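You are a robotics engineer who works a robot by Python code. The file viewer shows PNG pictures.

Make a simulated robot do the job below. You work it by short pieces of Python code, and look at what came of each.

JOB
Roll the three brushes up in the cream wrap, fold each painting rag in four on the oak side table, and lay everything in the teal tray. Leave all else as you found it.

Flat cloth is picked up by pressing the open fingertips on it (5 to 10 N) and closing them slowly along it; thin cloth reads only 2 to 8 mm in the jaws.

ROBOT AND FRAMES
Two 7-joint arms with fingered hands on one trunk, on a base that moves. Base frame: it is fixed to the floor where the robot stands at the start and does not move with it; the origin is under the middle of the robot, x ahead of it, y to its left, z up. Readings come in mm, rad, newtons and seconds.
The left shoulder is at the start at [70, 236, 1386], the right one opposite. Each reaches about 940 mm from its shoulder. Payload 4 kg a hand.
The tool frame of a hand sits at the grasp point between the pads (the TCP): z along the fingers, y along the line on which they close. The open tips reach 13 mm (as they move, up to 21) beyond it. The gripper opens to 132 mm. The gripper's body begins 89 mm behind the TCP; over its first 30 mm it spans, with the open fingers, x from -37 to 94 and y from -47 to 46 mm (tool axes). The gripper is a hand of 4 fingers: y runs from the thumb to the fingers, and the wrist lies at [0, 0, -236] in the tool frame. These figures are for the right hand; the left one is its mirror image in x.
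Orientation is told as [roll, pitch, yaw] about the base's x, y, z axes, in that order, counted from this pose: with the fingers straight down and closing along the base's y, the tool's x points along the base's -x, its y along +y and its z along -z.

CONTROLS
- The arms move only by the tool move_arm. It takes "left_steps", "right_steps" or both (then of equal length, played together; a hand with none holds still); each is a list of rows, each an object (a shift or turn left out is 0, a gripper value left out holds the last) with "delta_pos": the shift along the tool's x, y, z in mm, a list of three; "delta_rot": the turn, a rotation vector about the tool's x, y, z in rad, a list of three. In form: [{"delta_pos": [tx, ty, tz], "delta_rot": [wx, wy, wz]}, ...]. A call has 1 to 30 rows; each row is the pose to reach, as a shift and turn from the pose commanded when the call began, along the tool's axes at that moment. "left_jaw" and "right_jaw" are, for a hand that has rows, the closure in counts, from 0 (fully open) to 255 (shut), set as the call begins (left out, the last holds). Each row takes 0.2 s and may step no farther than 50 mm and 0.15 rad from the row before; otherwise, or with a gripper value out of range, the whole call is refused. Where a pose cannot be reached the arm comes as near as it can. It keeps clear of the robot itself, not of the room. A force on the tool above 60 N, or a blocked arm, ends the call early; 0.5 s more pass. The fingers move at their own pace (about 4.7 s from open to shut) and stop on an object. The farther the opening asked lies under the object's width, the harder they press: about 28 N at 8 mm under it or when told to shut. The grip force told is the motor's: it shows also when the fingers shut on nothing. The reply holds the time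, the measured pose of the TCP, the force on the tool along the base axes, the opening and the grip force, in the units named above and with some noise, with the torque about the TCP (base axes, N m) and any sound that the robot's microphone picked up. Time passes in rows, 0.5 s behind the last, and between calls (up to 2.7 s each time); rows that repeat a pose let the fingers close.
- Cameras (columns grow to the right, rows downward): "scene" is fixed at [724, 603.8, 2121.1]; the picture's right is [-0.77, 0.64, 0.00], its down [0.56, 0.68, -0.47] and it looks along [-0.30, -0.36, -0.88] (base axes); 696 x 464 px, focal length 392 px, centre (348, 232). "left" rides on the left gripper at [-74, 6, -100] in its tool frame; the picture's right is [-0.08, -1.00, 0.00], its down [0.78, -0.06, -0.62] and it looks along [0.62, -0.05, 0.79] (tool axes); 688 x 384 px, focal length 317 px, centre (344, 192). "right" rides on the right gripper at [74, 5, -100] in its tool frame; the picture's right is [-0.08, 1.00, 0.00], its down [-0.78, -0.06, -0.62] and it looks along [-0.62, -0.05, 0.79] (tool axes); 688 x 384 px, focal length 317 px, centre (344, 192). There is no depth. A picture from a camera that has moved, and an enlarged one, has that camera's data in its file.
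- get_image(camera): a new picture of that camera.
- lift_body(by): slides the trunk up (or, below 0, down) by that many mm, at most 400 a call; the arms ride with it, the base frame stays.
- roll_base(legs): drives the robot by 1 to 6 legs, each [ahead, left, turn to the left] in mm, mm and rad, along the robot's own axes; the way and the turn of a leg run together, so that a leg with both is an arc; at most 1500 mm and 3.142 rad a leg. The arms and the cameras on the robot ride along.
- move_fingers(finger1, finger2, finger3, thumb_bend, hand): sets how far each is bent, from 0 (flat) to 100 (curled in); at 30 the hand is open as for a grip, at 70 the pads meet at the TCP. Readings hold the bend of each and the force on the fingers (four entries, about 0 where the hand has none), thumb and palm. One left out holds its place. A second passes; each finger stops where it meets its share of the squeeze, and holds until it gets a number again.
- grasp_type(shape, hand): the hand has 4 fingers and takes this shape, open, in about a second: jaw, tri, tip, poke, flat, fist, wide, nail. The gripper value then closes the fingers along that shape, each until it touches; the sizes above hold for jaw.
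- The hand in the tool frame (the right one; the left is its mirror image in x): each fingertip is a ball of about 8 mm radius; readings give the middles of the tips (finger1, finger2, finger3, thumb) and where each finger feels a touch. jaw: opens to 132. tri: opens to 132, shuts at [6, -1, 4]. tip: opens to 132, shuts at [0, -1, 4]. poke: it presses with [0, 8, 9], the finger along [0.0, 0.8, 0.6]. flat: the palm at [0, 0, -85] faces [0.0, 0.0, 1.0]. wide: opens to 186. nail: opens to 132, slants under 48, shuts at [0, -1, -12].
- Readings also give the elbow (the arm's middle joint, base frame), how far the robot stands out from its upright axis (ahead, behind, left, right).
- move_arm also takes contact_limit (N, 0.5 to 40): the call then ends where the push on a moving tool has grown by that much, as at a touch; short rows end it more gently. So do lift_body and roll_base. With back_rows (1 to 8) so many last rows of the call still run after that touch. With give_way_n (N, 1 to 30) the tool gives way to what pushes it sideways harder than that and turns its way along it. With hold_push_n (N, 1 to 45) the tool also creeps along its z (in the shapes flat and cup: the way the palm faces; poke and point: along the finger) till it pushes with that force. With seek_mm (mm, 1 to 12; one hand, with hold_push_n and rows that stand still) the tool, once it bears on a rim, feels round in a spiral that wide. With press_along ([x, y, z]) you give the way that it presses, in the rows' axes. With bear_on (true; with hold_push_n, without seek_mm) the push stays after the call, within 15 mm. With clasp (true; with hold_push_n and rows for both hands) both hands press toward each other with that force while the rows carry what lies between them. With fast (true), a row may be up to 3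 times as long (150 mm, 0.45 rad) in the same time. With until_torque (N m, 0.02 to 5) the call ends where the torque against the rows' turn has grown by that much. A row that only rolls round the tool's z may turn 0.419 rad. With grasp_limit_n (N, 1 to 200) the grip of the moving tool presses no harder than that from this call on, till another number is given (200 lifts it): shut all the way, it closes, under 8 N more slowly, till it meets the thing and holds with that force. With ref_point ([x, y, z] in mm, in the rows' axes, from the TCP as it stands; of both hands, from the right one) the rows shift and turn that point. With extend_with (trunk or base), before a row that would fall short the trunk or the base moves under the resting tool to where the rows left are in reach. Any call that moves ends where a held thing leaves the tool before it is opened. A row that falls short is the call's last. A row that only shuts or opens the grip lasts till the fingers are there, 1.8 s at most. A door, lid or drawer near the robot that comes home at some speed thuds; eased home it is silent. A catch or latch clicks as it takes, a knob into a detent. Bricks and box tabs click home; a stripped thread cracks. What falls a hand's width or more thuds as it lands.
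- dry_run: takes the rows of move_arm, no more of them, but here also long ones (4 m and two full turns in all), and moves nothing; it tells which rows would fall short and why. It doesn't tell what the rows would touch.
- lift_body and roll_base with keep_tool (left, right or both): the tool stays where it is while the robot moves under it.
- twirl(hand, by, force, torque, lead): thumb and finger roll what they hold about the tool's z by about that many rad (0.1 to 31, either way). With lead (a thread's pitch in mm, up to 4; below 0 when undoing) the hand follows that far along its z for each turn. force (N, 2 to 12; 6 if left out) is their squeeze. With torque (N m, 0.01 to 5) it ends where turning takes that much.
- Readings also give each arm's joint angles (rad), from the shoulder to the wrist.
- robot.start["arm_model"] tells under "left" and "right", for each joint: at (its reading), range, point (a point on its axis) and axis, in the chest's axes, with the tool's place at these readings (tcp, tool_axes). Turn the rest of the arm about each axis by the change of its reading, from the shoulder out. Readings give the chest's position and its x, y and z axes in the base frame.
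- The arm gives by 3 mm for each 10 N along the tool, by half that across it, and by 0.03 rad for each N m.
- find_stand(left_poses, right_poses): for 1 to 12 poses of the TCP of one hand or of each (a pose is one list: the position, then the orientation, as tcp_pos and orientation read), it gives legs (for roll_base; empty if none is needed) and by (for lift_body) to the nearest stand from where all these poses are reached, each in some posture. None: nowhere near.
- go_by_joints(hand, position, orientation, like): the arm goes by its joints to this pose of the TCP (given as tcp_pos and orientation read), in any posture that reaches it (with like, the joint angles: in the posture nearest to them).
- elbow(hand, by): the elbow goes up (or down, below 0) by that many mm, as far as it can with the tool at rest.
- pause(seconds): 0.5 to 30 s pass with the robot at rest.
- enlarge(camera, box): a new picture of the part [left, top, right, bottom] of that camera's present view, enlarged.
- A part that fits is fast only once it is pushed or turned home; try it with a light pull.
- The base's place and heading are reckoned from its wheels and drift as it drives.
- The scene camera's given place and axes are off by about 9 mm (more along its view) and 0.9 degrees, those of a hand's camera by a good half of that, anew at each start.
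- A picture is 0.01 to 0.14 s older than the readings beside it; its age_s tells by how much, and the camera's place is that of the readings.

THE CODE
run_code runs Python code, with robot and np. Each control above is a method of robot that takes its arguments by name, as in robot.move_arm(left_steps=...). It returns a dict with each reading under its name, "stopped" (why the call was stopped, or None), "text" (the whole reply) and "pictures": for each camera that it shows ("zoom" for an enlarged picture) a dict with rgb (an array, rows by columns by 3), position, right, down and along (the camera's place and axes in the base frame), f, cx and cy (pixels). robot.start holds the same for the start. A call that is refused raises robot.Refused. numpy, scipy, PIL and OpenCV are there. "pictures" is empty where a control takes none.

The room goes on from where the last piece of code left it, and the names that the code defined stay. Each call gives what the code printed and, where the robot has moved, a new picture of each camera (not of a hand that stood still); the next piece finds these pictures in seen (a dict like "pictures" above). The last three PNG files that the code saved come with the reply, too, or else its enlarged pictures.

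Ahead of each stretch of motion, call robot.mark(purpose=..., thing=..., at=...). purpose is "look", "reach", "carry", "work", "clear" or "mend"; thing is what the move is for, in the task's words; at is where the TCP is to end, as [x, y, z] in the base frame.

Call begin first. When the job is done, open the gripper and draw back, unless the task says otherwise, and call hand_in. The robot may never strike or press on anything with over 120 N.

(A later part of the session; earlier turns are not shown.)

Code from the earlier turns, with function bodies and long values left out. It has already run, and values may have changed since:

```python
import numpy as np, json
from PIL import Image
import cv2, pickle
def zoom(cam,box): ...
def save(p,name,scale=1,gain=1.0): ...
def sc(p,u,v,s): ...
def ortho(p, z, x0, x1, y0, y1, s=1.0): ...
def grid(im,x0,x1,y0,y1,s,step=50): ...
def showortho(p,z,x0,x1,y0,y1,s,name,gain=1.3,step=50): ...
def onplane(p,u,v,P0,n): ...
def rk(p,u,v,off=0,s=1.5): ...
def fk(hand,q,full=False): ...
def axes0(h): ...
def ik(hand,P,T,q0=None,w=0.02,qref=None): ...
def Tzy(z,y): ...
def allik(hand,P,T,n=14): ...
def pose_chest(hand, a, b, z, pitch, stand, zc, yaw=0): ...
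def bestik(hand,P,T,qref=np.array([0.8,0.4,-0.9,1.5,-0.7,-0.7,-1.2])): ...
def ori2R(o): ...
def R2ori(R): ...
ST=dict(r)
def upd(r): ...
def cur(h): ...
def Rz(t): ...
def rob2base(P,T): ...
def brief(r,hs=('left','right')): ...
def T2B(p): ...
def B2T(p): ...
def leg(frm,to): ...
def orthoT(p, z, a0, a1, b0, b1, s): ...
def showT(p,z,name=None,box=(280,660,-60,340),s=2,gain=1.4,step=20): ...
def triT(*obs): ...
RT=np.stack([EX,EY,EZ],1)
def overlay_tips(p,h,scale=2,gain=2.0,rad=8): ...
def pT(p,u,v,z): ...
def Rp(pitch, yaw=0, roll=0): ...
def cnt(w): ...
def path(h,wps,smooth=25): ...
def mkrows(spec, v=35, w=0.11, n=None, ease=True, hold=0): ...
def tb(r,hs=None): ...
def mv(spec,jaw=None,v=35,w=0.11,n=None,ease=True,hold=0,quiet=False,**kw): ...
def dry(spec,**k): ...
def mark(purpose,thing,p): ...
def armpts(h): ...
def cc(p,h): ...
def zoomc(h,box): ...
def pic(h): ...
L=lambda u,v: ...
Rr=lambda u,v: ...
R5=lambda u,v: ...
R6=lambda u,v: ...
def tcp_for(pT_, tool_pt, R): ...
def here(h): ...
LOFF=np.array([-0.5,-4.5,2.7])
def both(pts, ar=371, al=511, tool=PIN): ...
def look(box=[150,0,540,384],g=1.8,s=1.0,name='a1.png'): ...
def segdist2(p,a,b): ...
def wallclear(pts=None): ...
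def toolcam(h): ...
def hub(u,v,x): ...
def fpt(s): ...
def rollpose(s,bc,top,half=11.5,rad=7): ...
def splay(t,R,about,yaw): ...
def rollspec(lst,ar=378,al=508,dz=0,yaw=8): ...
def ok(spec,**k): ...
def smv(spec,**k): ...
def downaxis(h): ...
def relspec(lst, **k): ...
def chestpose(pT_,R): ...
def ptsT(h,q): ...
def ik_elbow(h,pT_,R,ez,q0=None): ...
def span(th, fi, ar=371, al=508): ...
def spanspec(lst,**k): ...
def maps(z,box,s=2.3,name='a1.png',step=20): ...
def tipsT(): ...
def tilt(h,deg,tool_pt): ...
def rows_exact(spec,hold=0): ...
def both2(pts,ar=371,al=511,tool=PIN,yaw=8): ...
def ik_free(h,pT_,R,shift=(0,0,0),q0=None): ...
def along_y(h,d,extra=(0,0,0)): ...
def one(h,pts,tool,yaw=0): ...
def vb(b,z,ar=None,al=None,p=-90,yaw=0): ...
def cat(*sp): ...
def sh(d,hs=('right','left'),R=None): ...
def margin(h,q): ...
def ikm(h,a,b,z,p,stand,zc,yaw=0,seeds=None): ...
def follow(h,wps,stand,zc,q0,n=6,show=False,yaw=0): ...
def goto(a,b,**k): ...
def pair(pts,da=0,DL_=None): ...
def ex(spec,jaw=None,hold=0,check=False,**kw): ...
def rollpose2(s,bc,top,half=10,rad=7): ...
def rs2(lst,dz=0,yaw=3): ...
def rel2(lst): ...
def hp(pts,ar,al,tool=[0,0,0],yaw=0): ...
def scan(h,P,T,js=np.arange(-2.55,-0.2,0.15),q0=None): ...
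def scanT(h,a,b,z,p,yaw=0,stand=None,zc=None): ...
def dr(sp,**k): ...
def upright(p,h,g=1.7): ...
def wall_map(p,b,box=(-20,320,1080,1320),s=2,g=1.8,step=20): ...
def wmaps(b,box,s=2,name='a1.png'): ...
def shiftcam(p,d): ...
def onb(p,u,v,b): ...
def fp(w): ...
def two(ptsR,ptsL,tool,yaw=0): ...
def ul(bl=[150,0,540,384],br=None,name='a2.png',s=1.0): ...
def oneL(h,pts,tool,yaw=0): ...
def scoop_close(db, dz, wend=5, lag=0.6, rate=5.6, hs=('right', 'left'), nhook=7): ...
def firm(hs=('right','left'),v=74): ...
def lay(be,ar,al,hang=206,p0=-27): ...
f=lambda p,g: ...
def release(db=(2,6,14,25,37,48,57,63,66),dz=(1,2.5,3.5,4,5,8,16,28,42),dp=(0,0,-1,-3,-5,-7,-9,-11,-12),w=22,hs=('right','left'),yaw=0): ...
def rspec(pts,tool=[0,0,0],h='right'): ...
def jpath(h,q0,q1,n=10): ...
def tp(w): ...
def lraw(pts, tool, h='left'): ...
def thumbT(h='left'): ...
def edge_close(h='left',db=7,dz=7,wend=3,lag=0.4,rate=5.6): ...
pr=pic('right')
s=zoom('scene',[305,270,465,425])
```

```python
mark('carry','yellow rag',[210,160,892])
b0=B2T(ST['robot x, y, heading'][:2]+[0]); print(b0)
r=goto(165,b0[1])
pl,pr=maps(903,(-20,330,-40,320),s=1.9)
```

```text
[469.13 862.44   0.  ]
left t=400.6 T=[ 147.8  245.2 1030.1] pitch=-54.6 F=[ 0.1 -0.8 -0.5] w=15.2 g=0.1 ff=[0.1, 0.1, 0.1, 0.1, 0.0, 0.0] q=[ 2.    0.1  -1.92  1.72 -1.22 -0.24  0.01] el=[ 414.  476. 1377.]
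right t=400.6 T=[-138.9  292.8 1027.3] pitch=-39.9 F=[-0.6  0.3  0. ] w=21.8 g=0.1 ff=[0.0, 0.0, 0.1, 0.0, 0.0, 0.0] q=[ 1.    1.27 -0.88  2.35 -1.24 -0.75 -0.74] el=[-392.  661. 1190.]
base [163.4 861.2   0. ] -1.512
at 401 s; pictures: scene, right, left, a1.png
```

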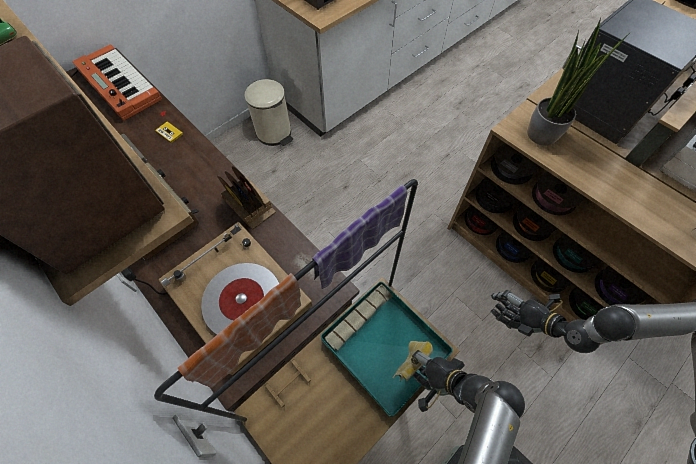

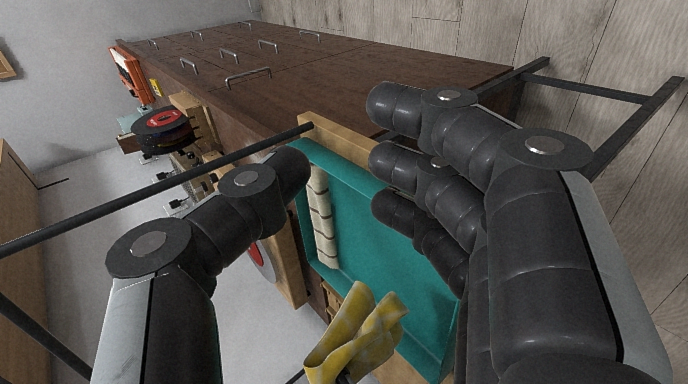

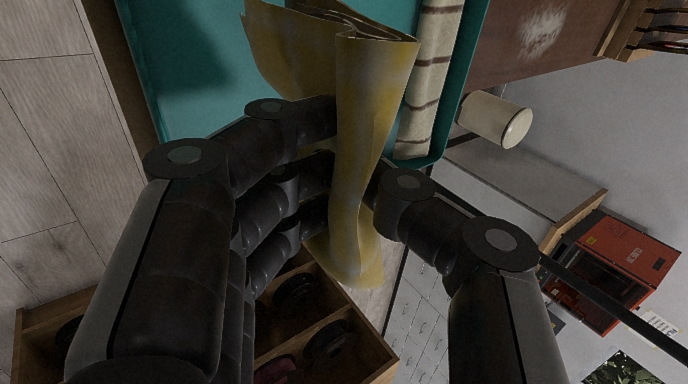

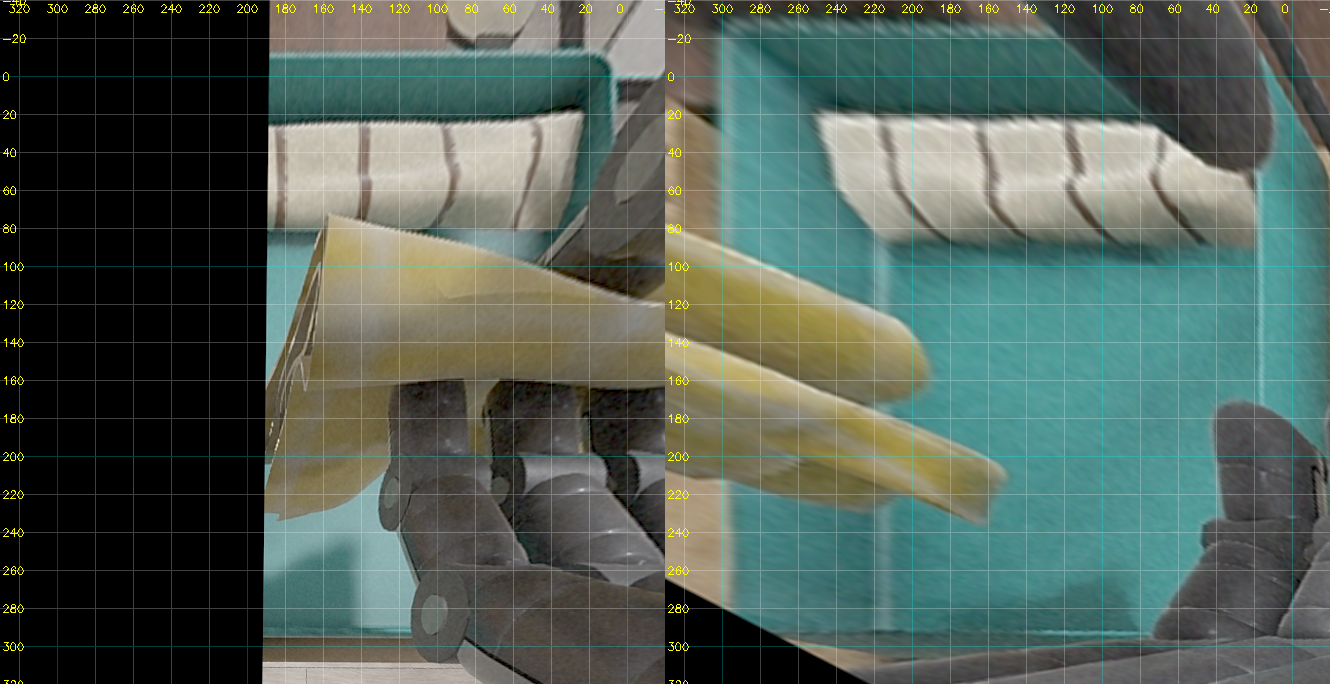

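```python
A_=207
sp=lraw([(190,130,1025,-55),(A_,55,1008,-55),(A_,44,990,-55)],[0,0,0])
sp2=lraw([(A_,69,970,-55),(A_,97,950,-54),(A_,155,893,-51)],[0,0,0])
print(dr(cat(sp,sp2),v=20))
r=smv(cat(sp,sp2),v=15,w=0.07)
s=zoom('scene',[305,270,465,425]); showT(s,836,name='a1.png',box=(-20,340,-60,320),s=2.4,gain=1.5);
pl=zoomc('left',[120,0,560,384]); save(pl,'a2.png',scale=1.5,gain=2.2)
pr=zoomc('right',[290,130,450,330]); Image.fromarray(upright(pr,'right')).save('a3.png')
```

```text
every row is in reach
left t=406.7 T=[207.5 155.5 892.8] pitch=-51.3 F=[ 0.1 -0.6 -0.2] w=15.2 g=0.1 ff=[0.1, 0.1, 0.0, 0.0, 0.0, 0.0] q=[ 1.73  0.17 -2.12  1.46 -0.87 -0.44 -0.31] el=[ 439.  453. 1280.]
at 407 s; pictures: scene, left, a1.png, a2.png, a3.png
```

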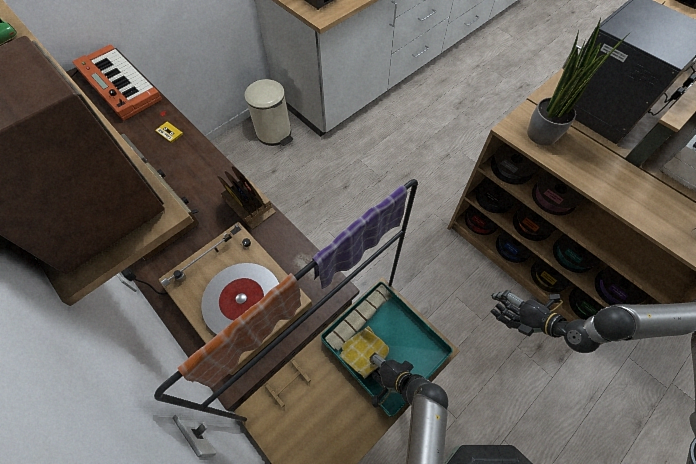

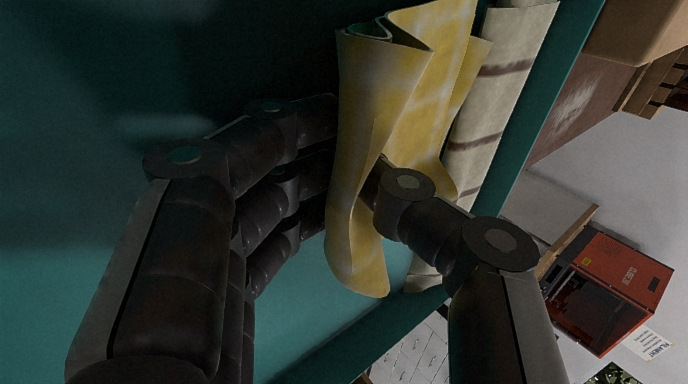

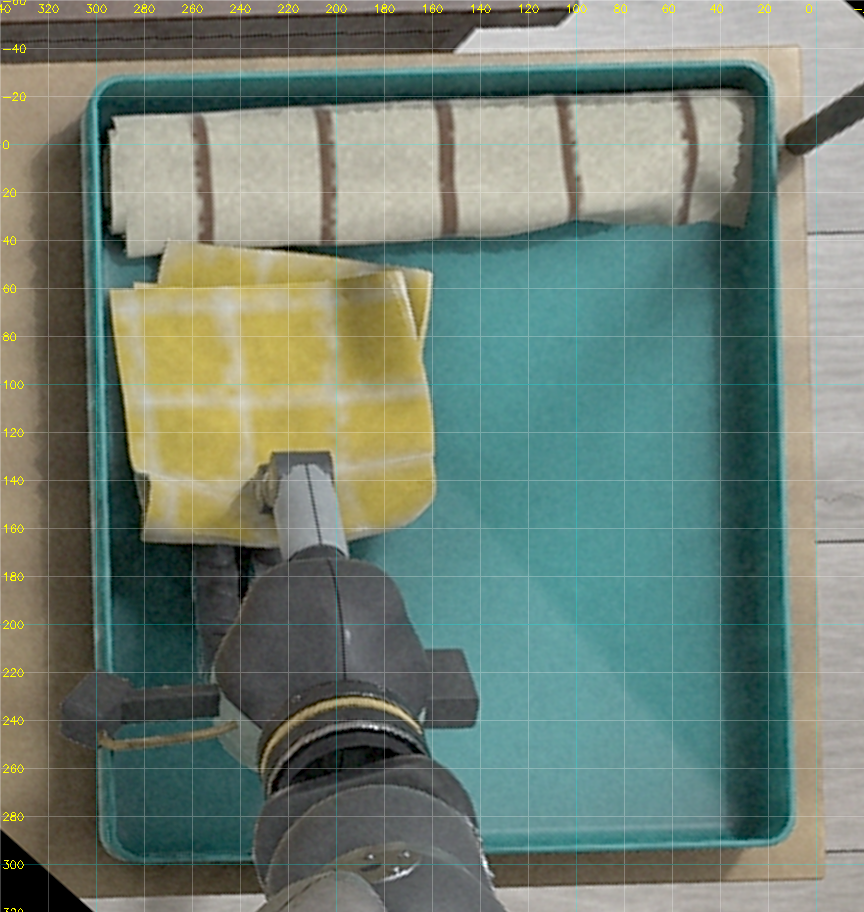

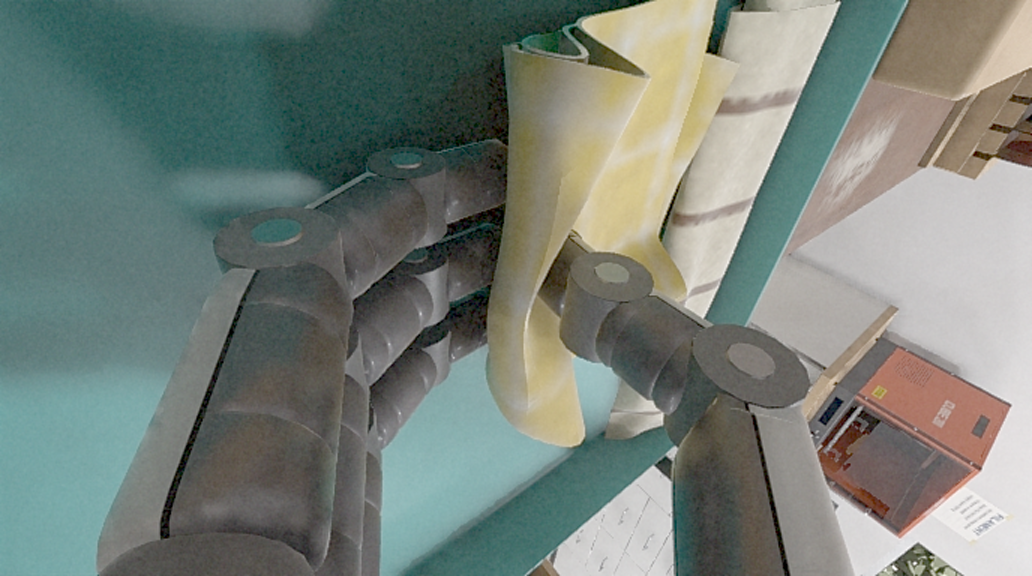

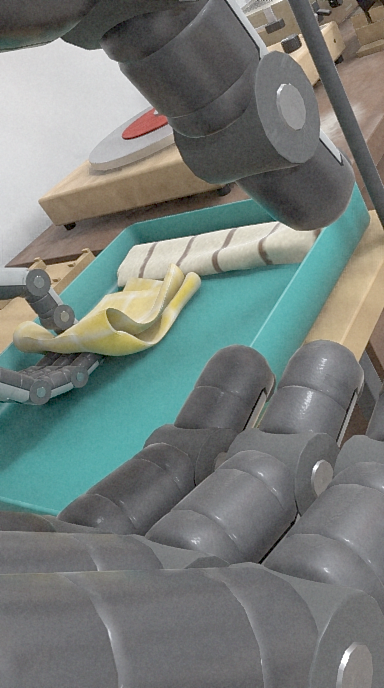

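```python
mark('clear','yellow rag',[207,207,925])
r=release(db=(2,6,14,24,34,43,49,52),dz=(1,2.5,3,3,4,9,20,33),dp=(0,0,-1,-2,-3,-4,-5,-5),w=24,hs=('left',))
s=zoom('scene',[305,270,465,425]); showT(s,836,name='a1.png',box=(-20,340,-60,320),s=2.4,gain=1.5);
pr=zoomc('right',[290,150,430,300]); Image.fromarray(cv2.resize(upright(pr,'right'),None,fx=1.5,fy=1.5)).save('a3.png')
sp={'right':rspec([(-40,250,1130,-32,0),(40,190,1270,-18,0),(66,115,1355,-4,0)])['right'],'left':rspec([(222,210,1080,-42,0),(236,180,1260,-20,0),(240,115,1355,-4,0)],h='left')['left']}
print(dr(sp,v=35,w=0.11))
print(dr(cat(sp,hp([(60,1365,8),(25,1375,17)],66,240)),v=35,w=0.11))
```

```text
left t=408.7 T=[207.5 207.7 925.8] pitch=-55.9 F=[ 0.2 -0.5 -0.4] w=23.3 g=0.1 ff=[0.0, 0.0, 0.2, 0.1, 0.1, 0.0] q=[ 1.81  0.21 -2.05  1.64 -1.02 -0.38 -0.18] el=[ 453.  460. 1311.]
every row is in reach
every row is in reach
at 409 s; pictures: scene, left, a1.png, a3.png
```

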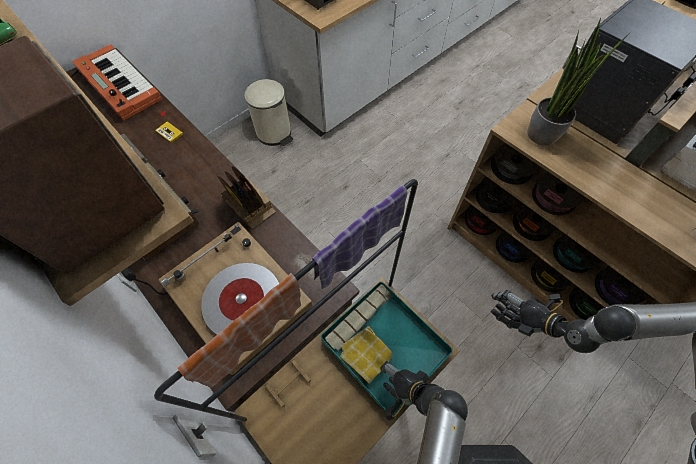

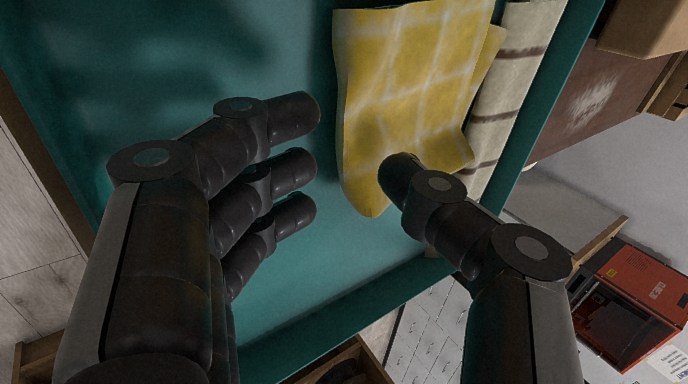

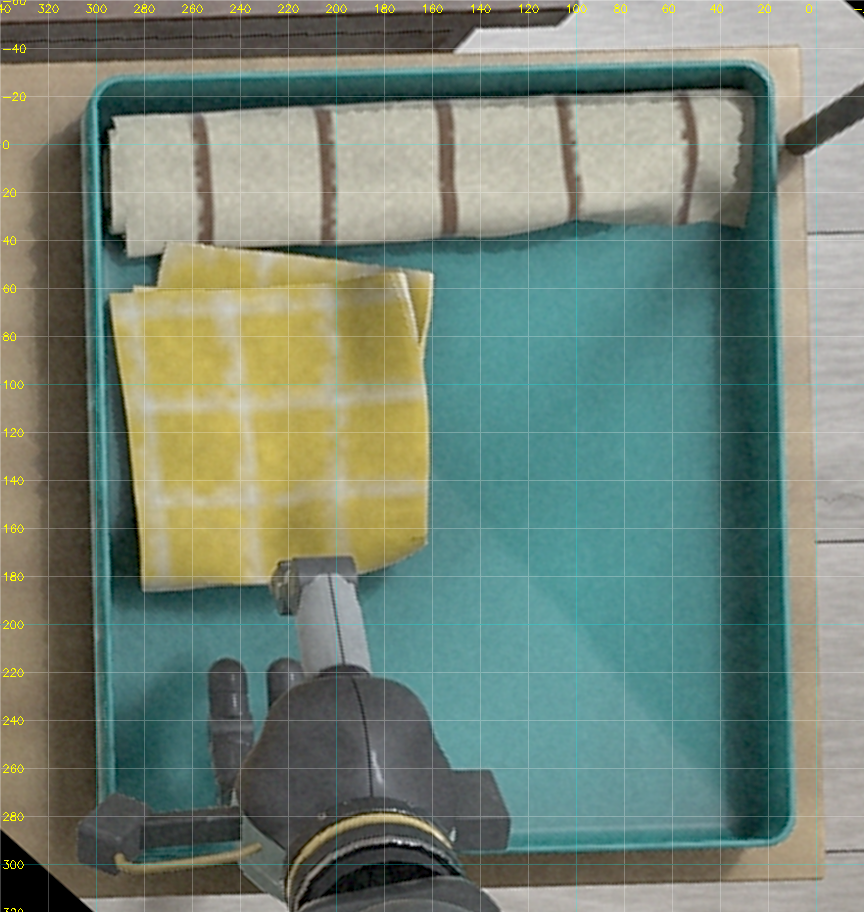

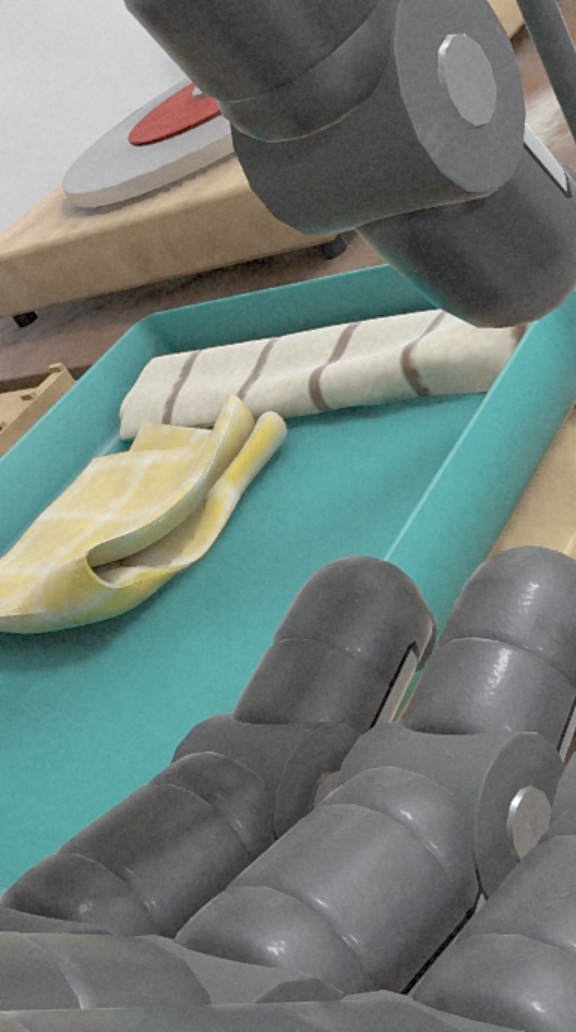

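```python
mark('reach','purple rag',[66,25,1375])
r=smv(sp,v=35,w=0.11,jaw={'left':84,'right':84})
pl,pr=wmaps(22,(-20,320,1280,1520))
s=zoom('scene',[300,170,425,300]); showT(s,1330-22,name='a2.png',box=(-20,320,-60,80),s=3.5,gain=1.6,step=10);
```

```text
right t=412.8 T=[  66.   115.5 1354.4] pitch=-4.0 F=[-0.8  0.2 -0.5] w=82.1 g=0.0 ff=[0.1, 0.0, 0.0, 0.0, 0.1, 0.1] q=[ 2.24  0.52 -1.86  1.8  -0.99 -0.87 -0.43] el=[-211.  529. 1431.]
left t=412.8 T=[ 239.8  109.8 1357.4] pitch=-4.4 F=[-0.1 -1.2 -0.6] w=82.1 g=0.0 ff=[0.0, 0.0, 0.0, 0.0, 0.0, 0.0] q=[ 2.3   0.36 -1.96  1.71 -0.92 -0.78 -0.35] el=[ 501.  543. 1458.]
at 413 s; pictures: scene, right, left, a1.png, a2.png
```

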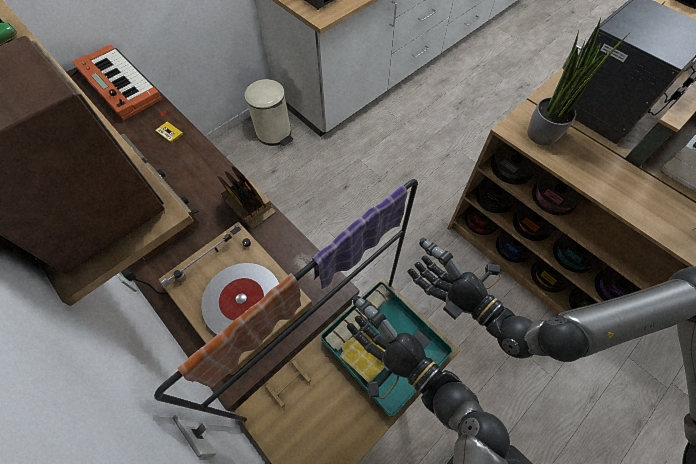

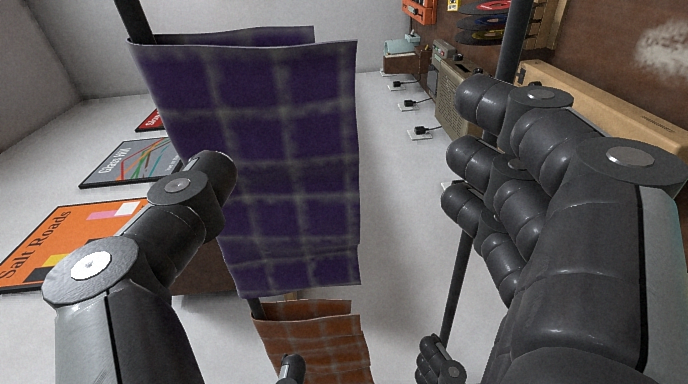

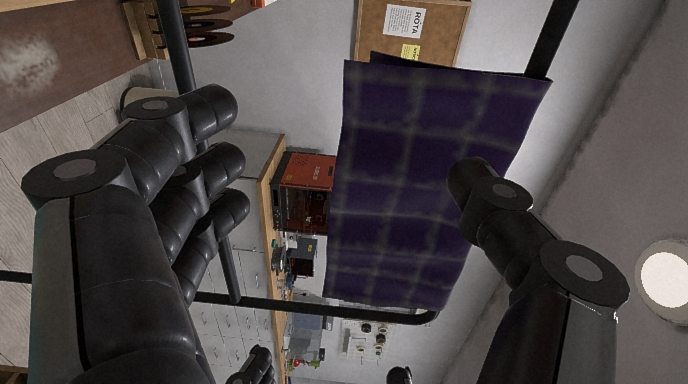

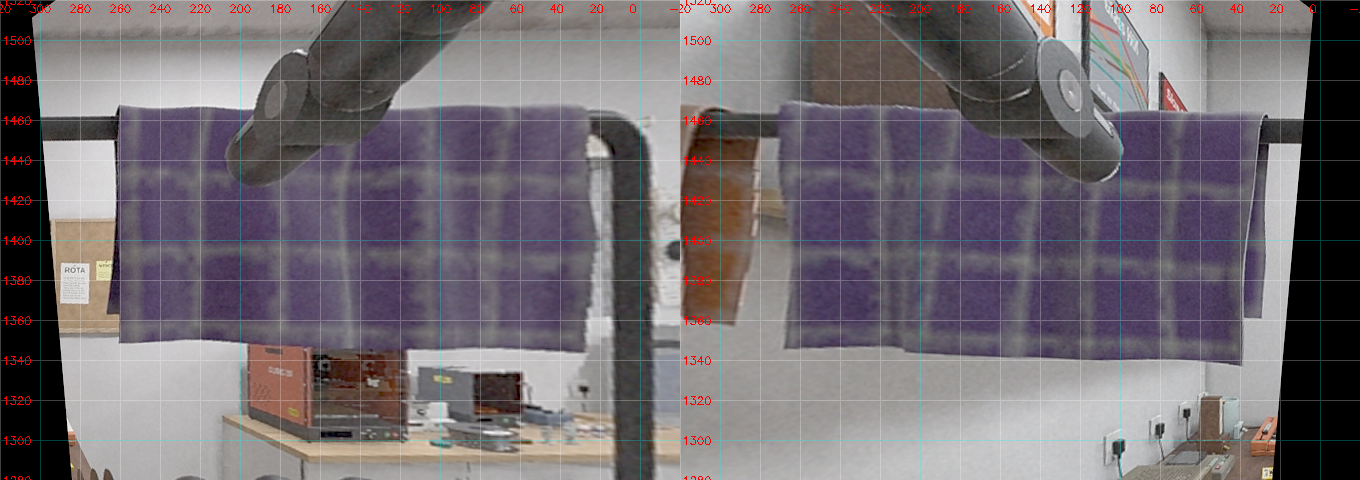

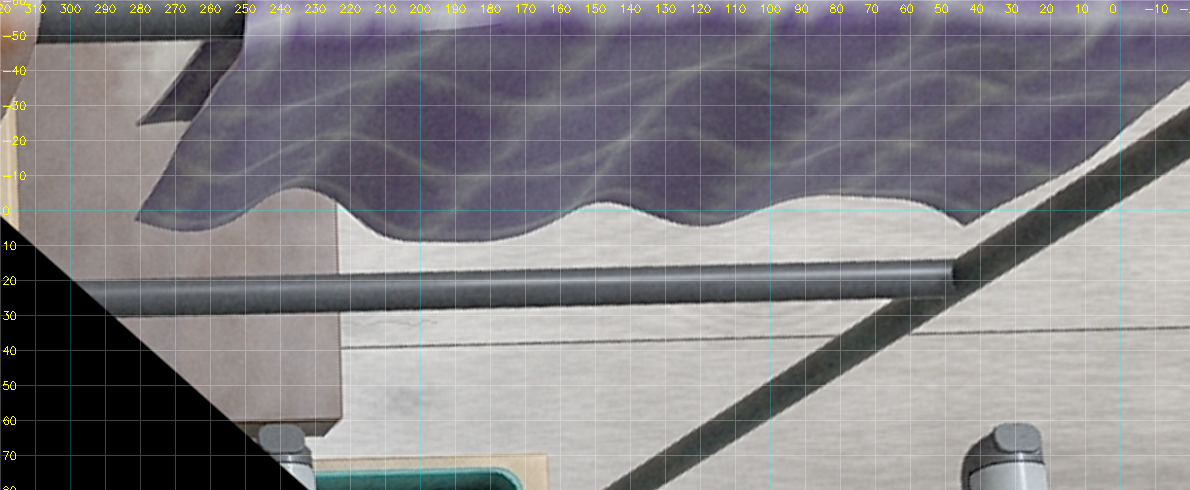

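```python
plr=shiftcam(pl,-LOFF)
print('FL',triT((plr,344.5,60),(pr,360,285)),'FR',triT((plr,323,297),(pr,357,40.5)))
print('topL',triT((plr,552,80),(pr,239,298)),'topR',triT((plr,441,310),(pr,127,41)))
for b in(0,8): print('backL',onb(plr,371,51,b),'backR',onb(pr,313,26,b))
print('rail',triT((plr,563,12),(pr,256,312)))
```

```text
FL (array([ 261.2,   27.9, 1346.6]), [0.1, 0.1]) FR (array([  37. ,   33.1, 1340.6]), [2.5, 2.5])
topL (array([ 261.4,   26.8, 1465.7]), [1.2, 1.2]) topR (array([  27.4,   25.3, 1462.8]), [1.1, 1.1])
backL [ 260.7    0.  1361.3] backR [  33.6    0.  1361.8]
backL [ 262.6    8.  1361.2] backR [  32.2    8.  1361.5]
rail (array([ 294.2,   23. , 1457.5]), [1.4, 1.4])
at 413 s; pictures: none, as the robot has not moved
```

```python
sp=two([(63,60,1319,8),(63,20,1321,17),(63,13,1329,18.5),(63,12,1343,18.5)],[(235,58,1324,8),(235,15,1326,17),(235,8,1334,18.5),(235,7,1348,18.5)],fp(82))
r=smv(sp,v=14,w=0.07); print(tipsT())
ul([100,0,688,384],s=1.3);
```

```text
right t=416.0 T=[  63.1   32.3 1389.7] pitch=18.3 F=[-1.4  0.7 -1. ] w=82.1 g=0.0 ff=[0.0, 0.1, 0.1, 0.0, 0.1, 0.1] q=[ 2.24  0.38 -2.32  1.56 -0.05 -1.06 -0.85] el=[-171.  511. 1431.]
left t=416.0 T=[ 233.4   23.5 1397.4] pitch=18.7 F=[-0.1 -1.5  0.1] w=82.1 g=0.1 ff=[0.1, 0.0, 0.1, 0.0, 0.0, 0.1] q=[ 2.21  0.22 -2.28  1.42 -0.16 -1.03 -0.73] el=[ 460.  511. 1431.]
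left [array([ 256.7,    1.6, 1352.1]), array([ 232.7,    1.8, 1352.8]), array([ 211.3,    3.3, 1351.4]), array([ 233.6,   35.8, 1447.1])] tq [-0.03 -0.01 -0.03]
right [array([  40.1,   10.3, 1344.3]), array([  63.2,   11.3, 1344.8]), array([  86.2,   11. , 1345. ]), array([  62.5,   44.7, 1439.5])] tq [-0.2   0.06  0.31]
None
at 416 s; pictures: scene, right, left, a2.png
```

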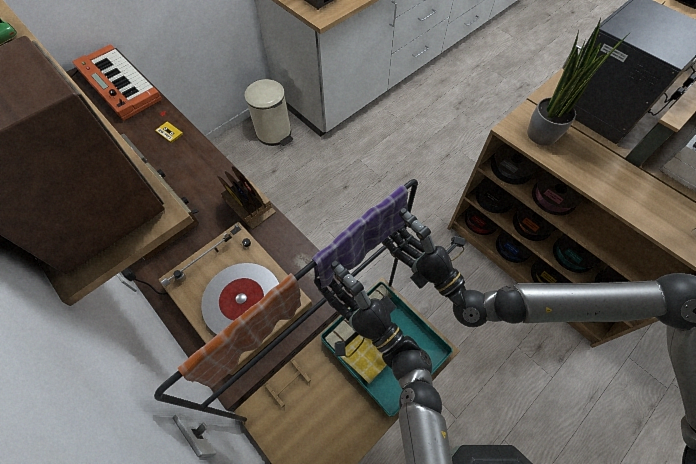

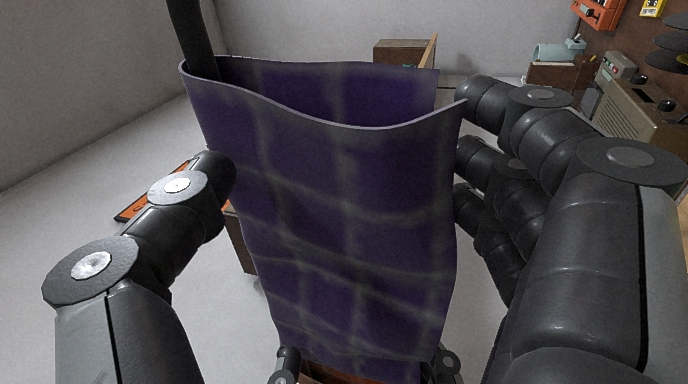

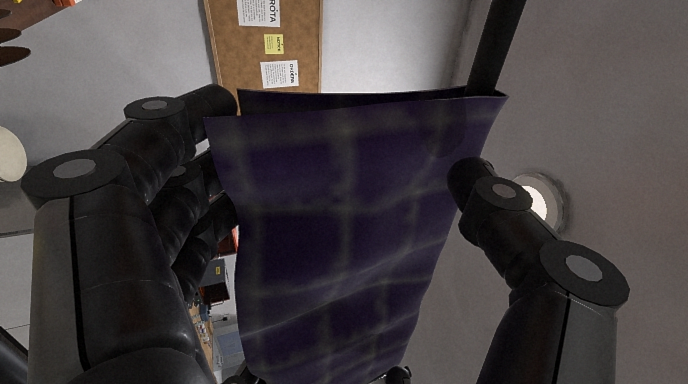

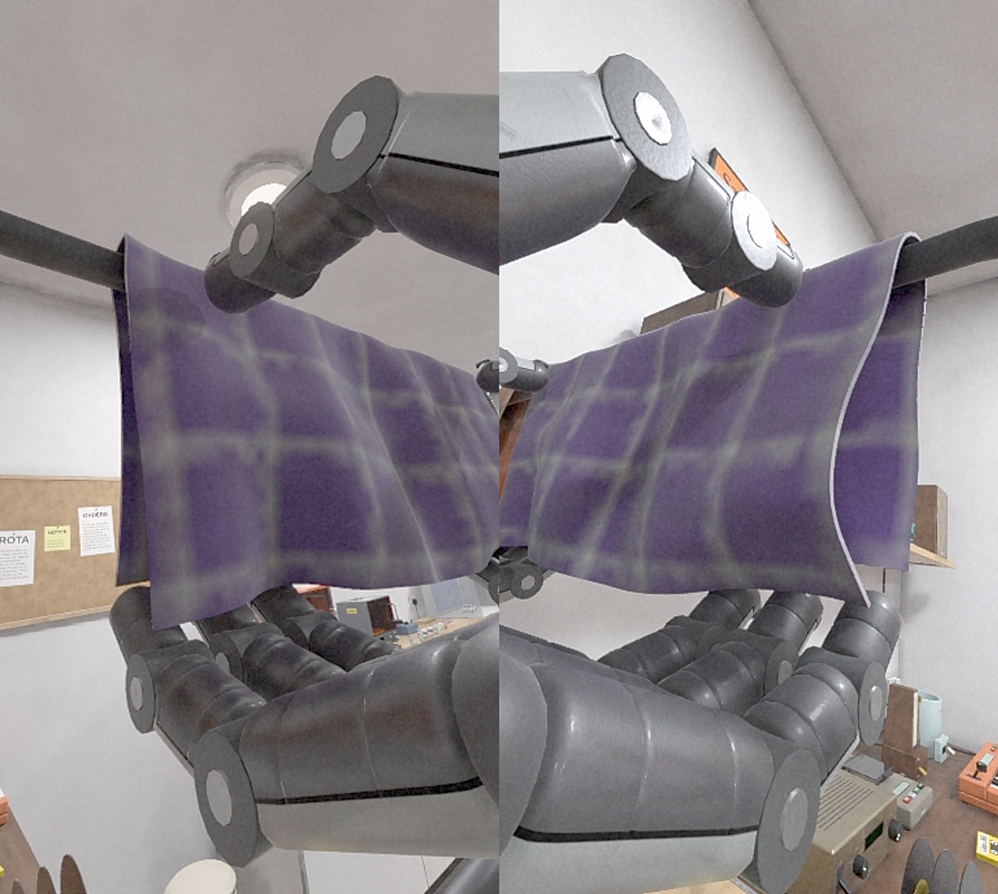

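```python
ul([160,70,330,270],s=1.4);
```

```text
at 416 s; pictures: a2.png
```

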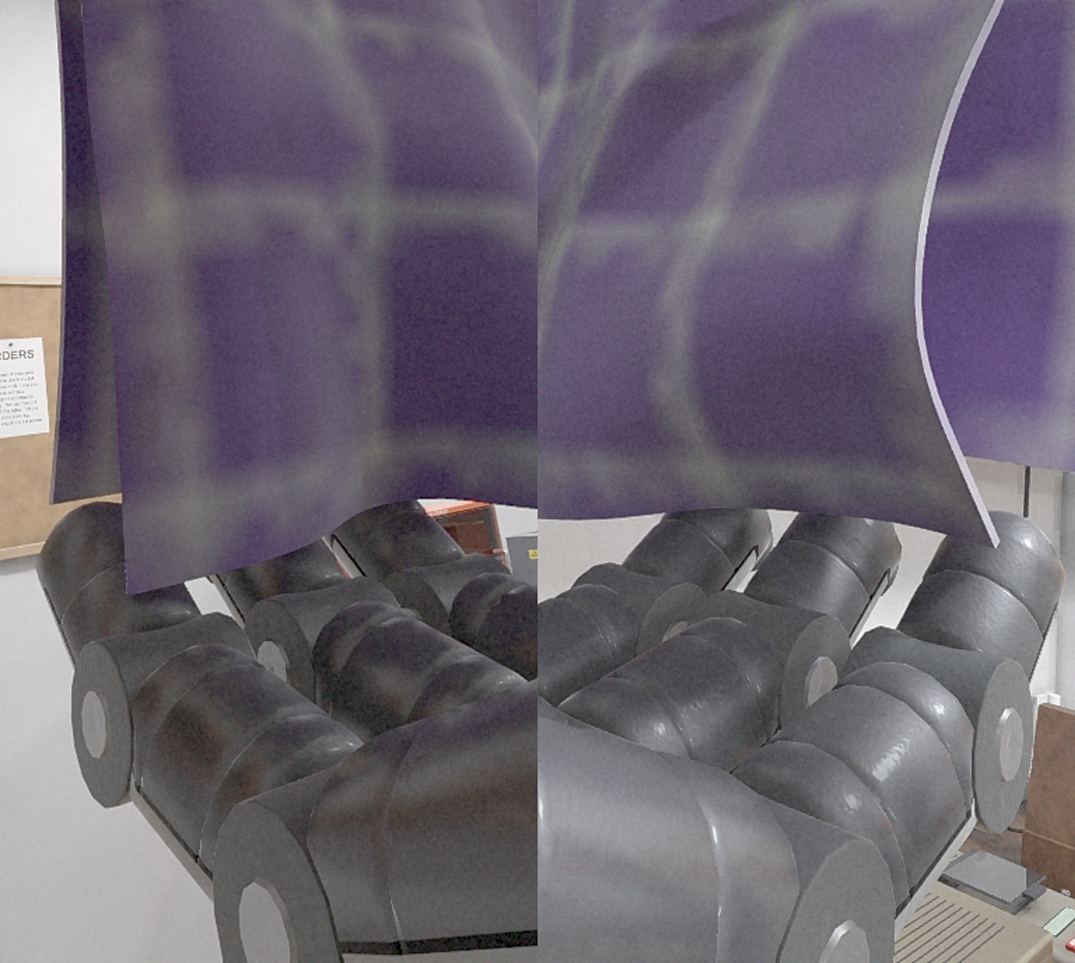

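```python
mark('mend','purple rag',[63,26,1388])
sp=two([(63,11,1327,19.5),(63,3,1325,22),(63,2,1332,22),(63,2,1343,22)],[(235,6,1333,19.5),(235,1,1331,22),(235,0.5,1337,22),(235,0.5,1346,22)],fp(82))
r=smv(sp,v=6,w=0.05); print(tipsT())
ul([160,70,330,270],s=1.4);
```

```text
right t=418.5 T=[  63.    25.  1386.9] pitch=22.1 F=[-1.2  0.4 -0.9] w=82.1 g=0.1 ff=[0.0, 0.1, 0.0, 0.1, 0.0, 0.0] q=[ 2.21  0.35 -2.38  1.51  0.13 -1.11 -0.94] el=[-162.  502. 1423.]
left t=418.5 T=[ 234.3   17.7 1392.1] pitch=22.1 F=[-0.4 -1.5 -0.1] w=82.1 g=0.1 ff=[0.1, 0.0, 0.0, 0.0, 0.1, 0.0] q=[ 2.2   0.18 -2.37  1.39 -0.05 -1.08 -0.73] el=[ 448.  506. 1428.]
left [array([ 257.5,   -6.8, 1348.2]), array([ 233.5,   -6.5, 1348.9]), array([ 212.1,   -5.1, 1347.5]), array([ 234.6,   33. , 1441. ])] tq [-0.08  0.01  0.02]
right [array([  40.3,    0.1, 1342.8]), array([  63.4,    1.1, 1343.5]), array([  86.4,    0.8, 1343.8]), array([  62.1,   40.6, 1435.8])] tq [-0.2   0.07  0.32]
None
at 419 s; pictures: scene, right, left, a2.png
```

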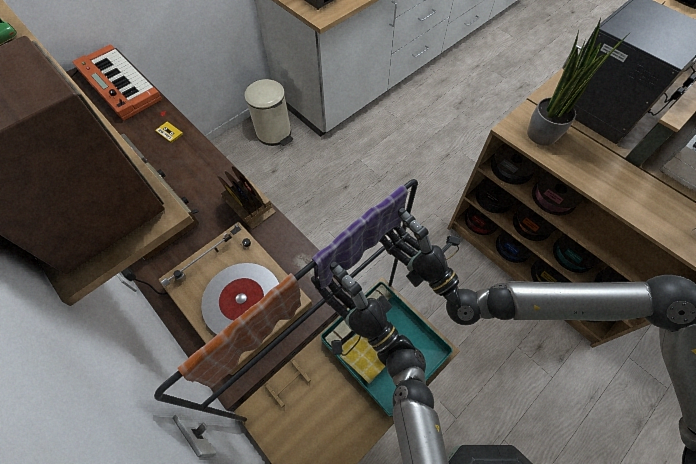

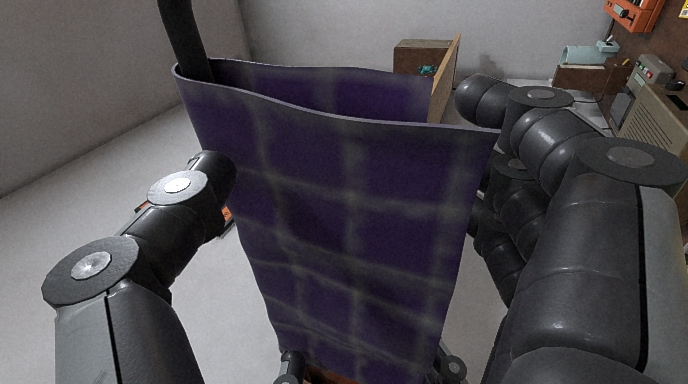

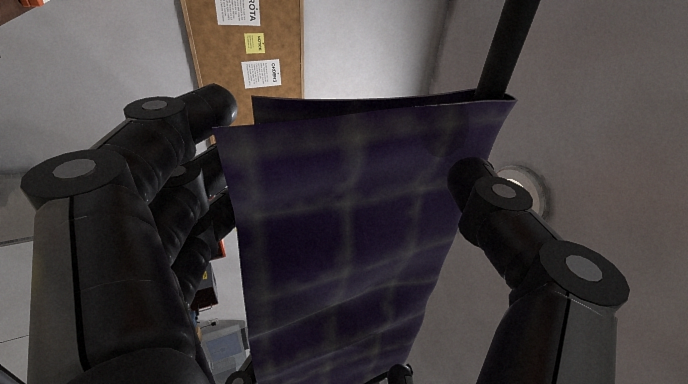

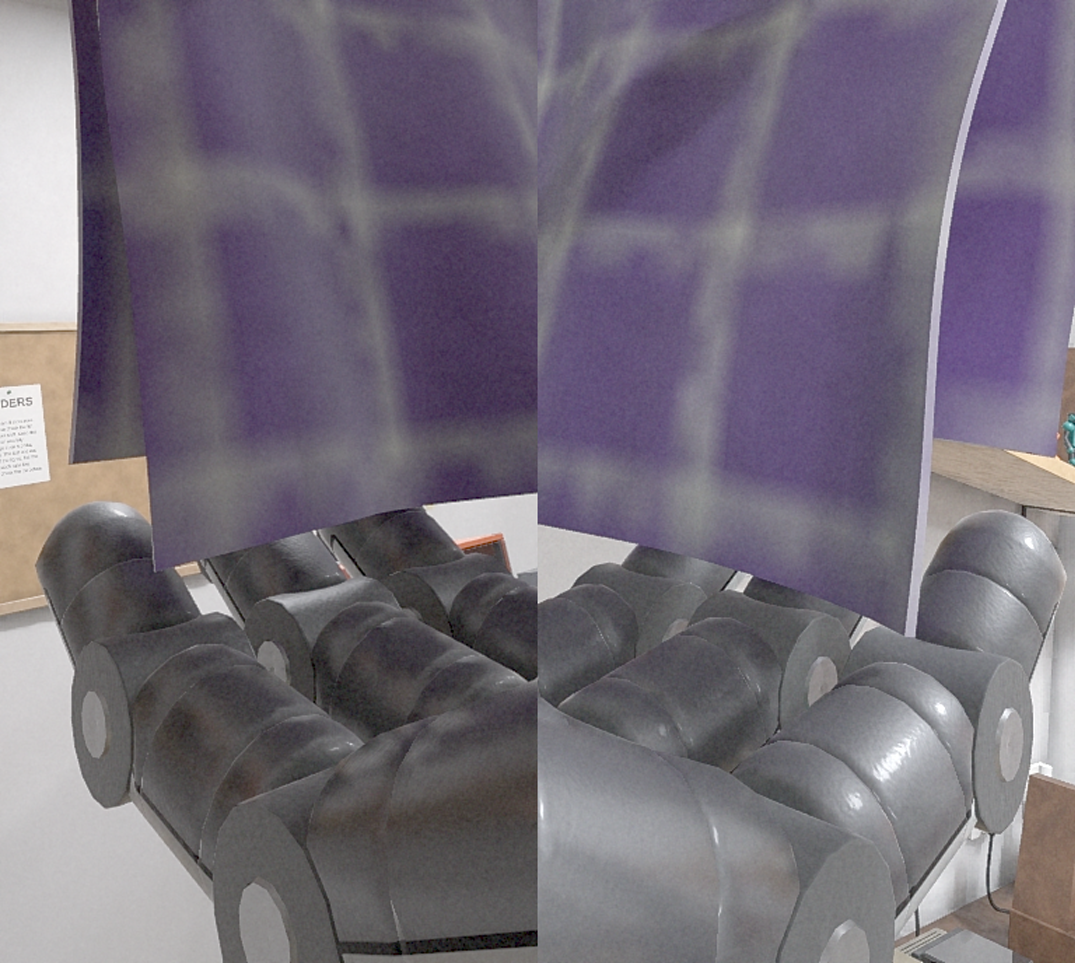

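```python
def scoop_close(db,dz,dz0,wend=5,lag=0.6,rate=5.6,hs=('right','left'),nhook=9):
    N=int(np.ceil(max((ST[h+'_width']-wend)/rate for h in hs)+lag))+1; sp={}
    for h in hs:
        P,R=cur(h); w0=ST[h+'_width']; y=RT.T@R[:,1]; rows=[]
        for i in range(1,N+1):
            dw=np.clip((i-lag)*rate,0,w0-wend); u=min(1,i/nhook); u=u*u*(3-2*u)
            rows.append((B2T(P)+y*dw/2+np.array([0,db[h]*u,dz[h]*u*u+dz0[h]*min(1,i/2)]),R))
        sp[h]=rows
    return ex(sp,jaw={h:wend for h in hs},grasp_limit_n=10,check=True)
mark('work','purple rag',[63,42,1355])
r=scoop_close({'right':34,'left':36},{'right':3,'left':3},{'right':0,'left':5})
print(tipsT()); ul([170,70,430,300],s=1.3);
```

```text
right t=422.3 T=[  63.8   43.9 1353.5] pitch=22.1 F=[-1.1  0.5 -1.2] w=2.6 g=1.3 ff=[0.0, 0.0, 0.0, 0.0, 0.0, 0.0] q=[ 2.22  0.33 -2.46  1.6   0.2  -1.2  -0.93] el=[-160.  502. 1424.]
left t=422.3 T=[ 234.2   39.3 1364.5] pitch=22.1 F=[-0.3 -2.   0. ] w=1.1 g=0.9 ff=[0.1, 0.0, 0.0, 0.0, 0.0, 0.0] q=[ 2.21  0.19 -2.4   1.5  -0.03 -1.17 -0.73] el=[ 453.  508. 1429.]
left [array([ 257.2,   32.3, 1360.4]), array([ 234.9,   31.8, 1360.3]), array([ 210.9,   32.3, 1361.2]), array([ 233.8,   40.2, 1376.3])] tq [-0.07  0.    0.01]
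right [array([  41.4,   37.9, 1348.9]), array([  64.4,   35.8, 1347.5]), array([  87.2,   37.4, 1349. ]), array([  63.5,   44.5, 1364.3])] tq [-0.24  0.06  0.3 ]
None
at 423 s; pictures: scene, right, left, a2.png
```

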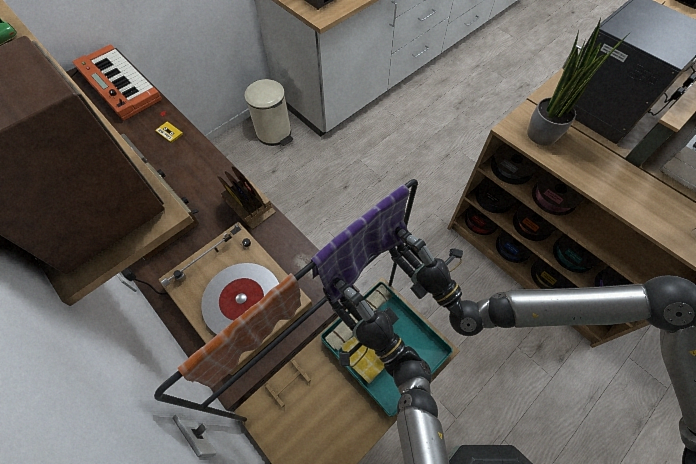

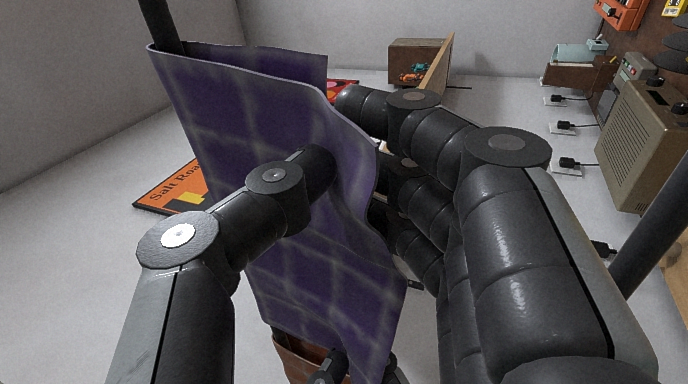

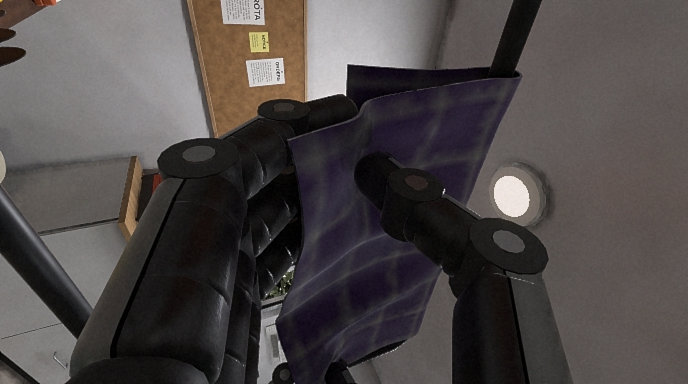

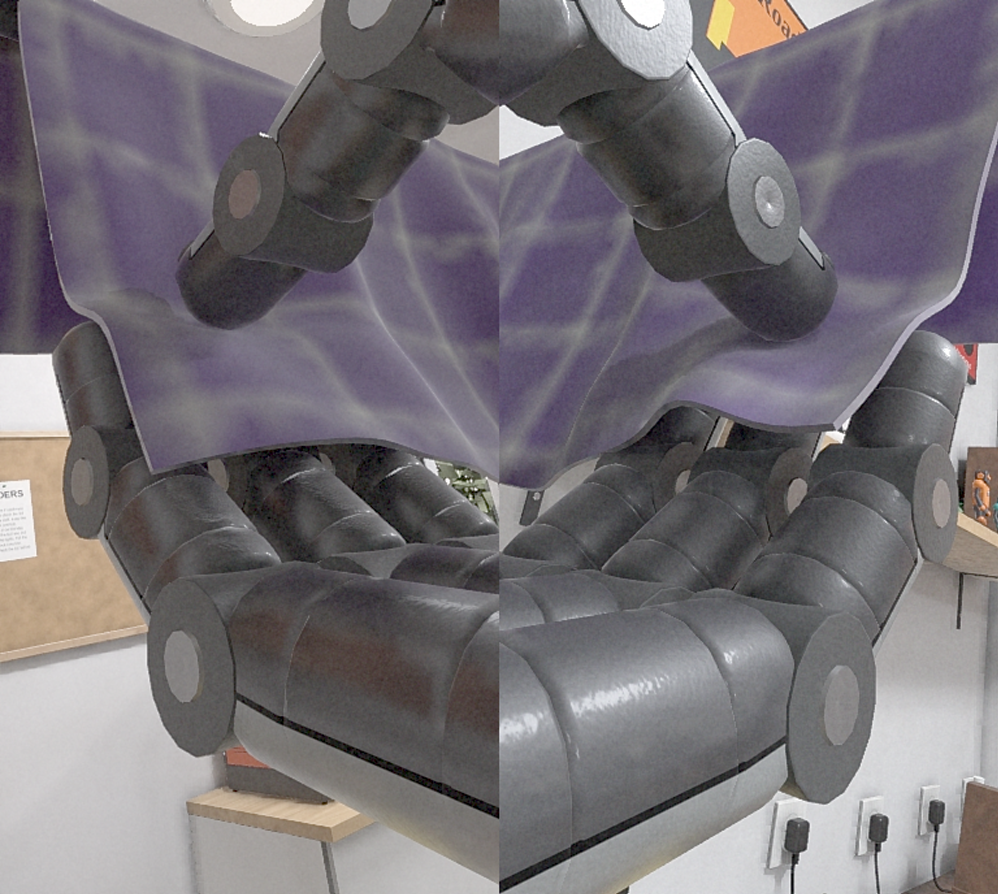

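```python
firm()
mark('carry','purple rag',[56,240,1170])
pts=[(78,1366,10),(135,1380,-3),(205,1375,-15),(240,1330,-22),(240,1170,-27)]
sa=[0,0.15,0.4,0.7,1]
sp=two([(63.5-8*u,b,z,p) for u,(b,z,p) in zip(sa,pts)],[(235+9*u,b,z,p) for u,(b,z,p) in zip(sa,pts)],[0,0,0])
print(dr(sp,v=20,w=0.07))
r=smv(sp,v=20,w=0.07); print(tipsT())
ul([0,0,688,384],s=1.2);
```

```text
right t=426.8 T=[  63.7   43.9 1353.7] pitch=22.1 F=[-1.1  0.4 -1.3] w=12.6 g=0.0 ff=[0.0, 0.0, 0.1, 0.1, 0.0, 0.0] q=[ 2.22  0.33 -2.46  1.6   0.2  -1.2  -0.94] el=[-160.  502. 1424.]
left t=426.8 T=[ 234.3   39.4 1364.5] pitch=22.1 F=[-0.4 -1.6  0.1] w=11.8 g=0.1 ff=[0.0, 0.1, 0.0, 0.1, 0.1, 0.0] q=[ 2.21  0.19 -2.4   1.5  -0.03 -1.17 -0.73] el=[ 453.  508. 1429.]
[[70.0, 69.0, 70.0, 70.0], [71.0, 69.0, 71.0, 71.0]]
every row is in reach
right t=432.2 T=[  56.7  240.  1169.9] pitch=-26.5 F=[ 2.   0.2 -0.2] w=12.6 g=0.0 ff=[0.0, 0.0, 0.0, 0.0, 0.0, 0.0] q=[ 2.34  0.44 -2.08  2.22 -1.24 -0.63  0.2 ] el=[-189.  539. 1458.]
left t=432.2 T=[ 244.7  236.1 1173.1] pitch=-27.3 F=[-2.5 -0.7 -0.6] w=11.8 g=0.0 ff=[0.1, 0.2, 0.0, 0.0, 0.1, 0.0] q=[ 2.34  0.32 -2.06  2.13 -1.19 -0.58  0.18] el=[ 488.  546. 1467.]
left [array([ 267.8,  234.6, 1165.2]), array([ 244.3,  234.9, 1161.9]), array([ 221.8,  234.7, 1165.2]), array([ 244.2,  231.1, 1177.6])] tq [ 0.    0.01 -0.06]
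right [array([  34. ,  239.2, 1160.5]), array([  57.3,  239.1, 1159.8]), array([  80.2,  239.5, 1160.5]), array([  56.7,  234.8, 1174.9])] tq [-0.12 -0.08  0.16]
None
at 433 s; pictures: scene, right, left, a2.png
```

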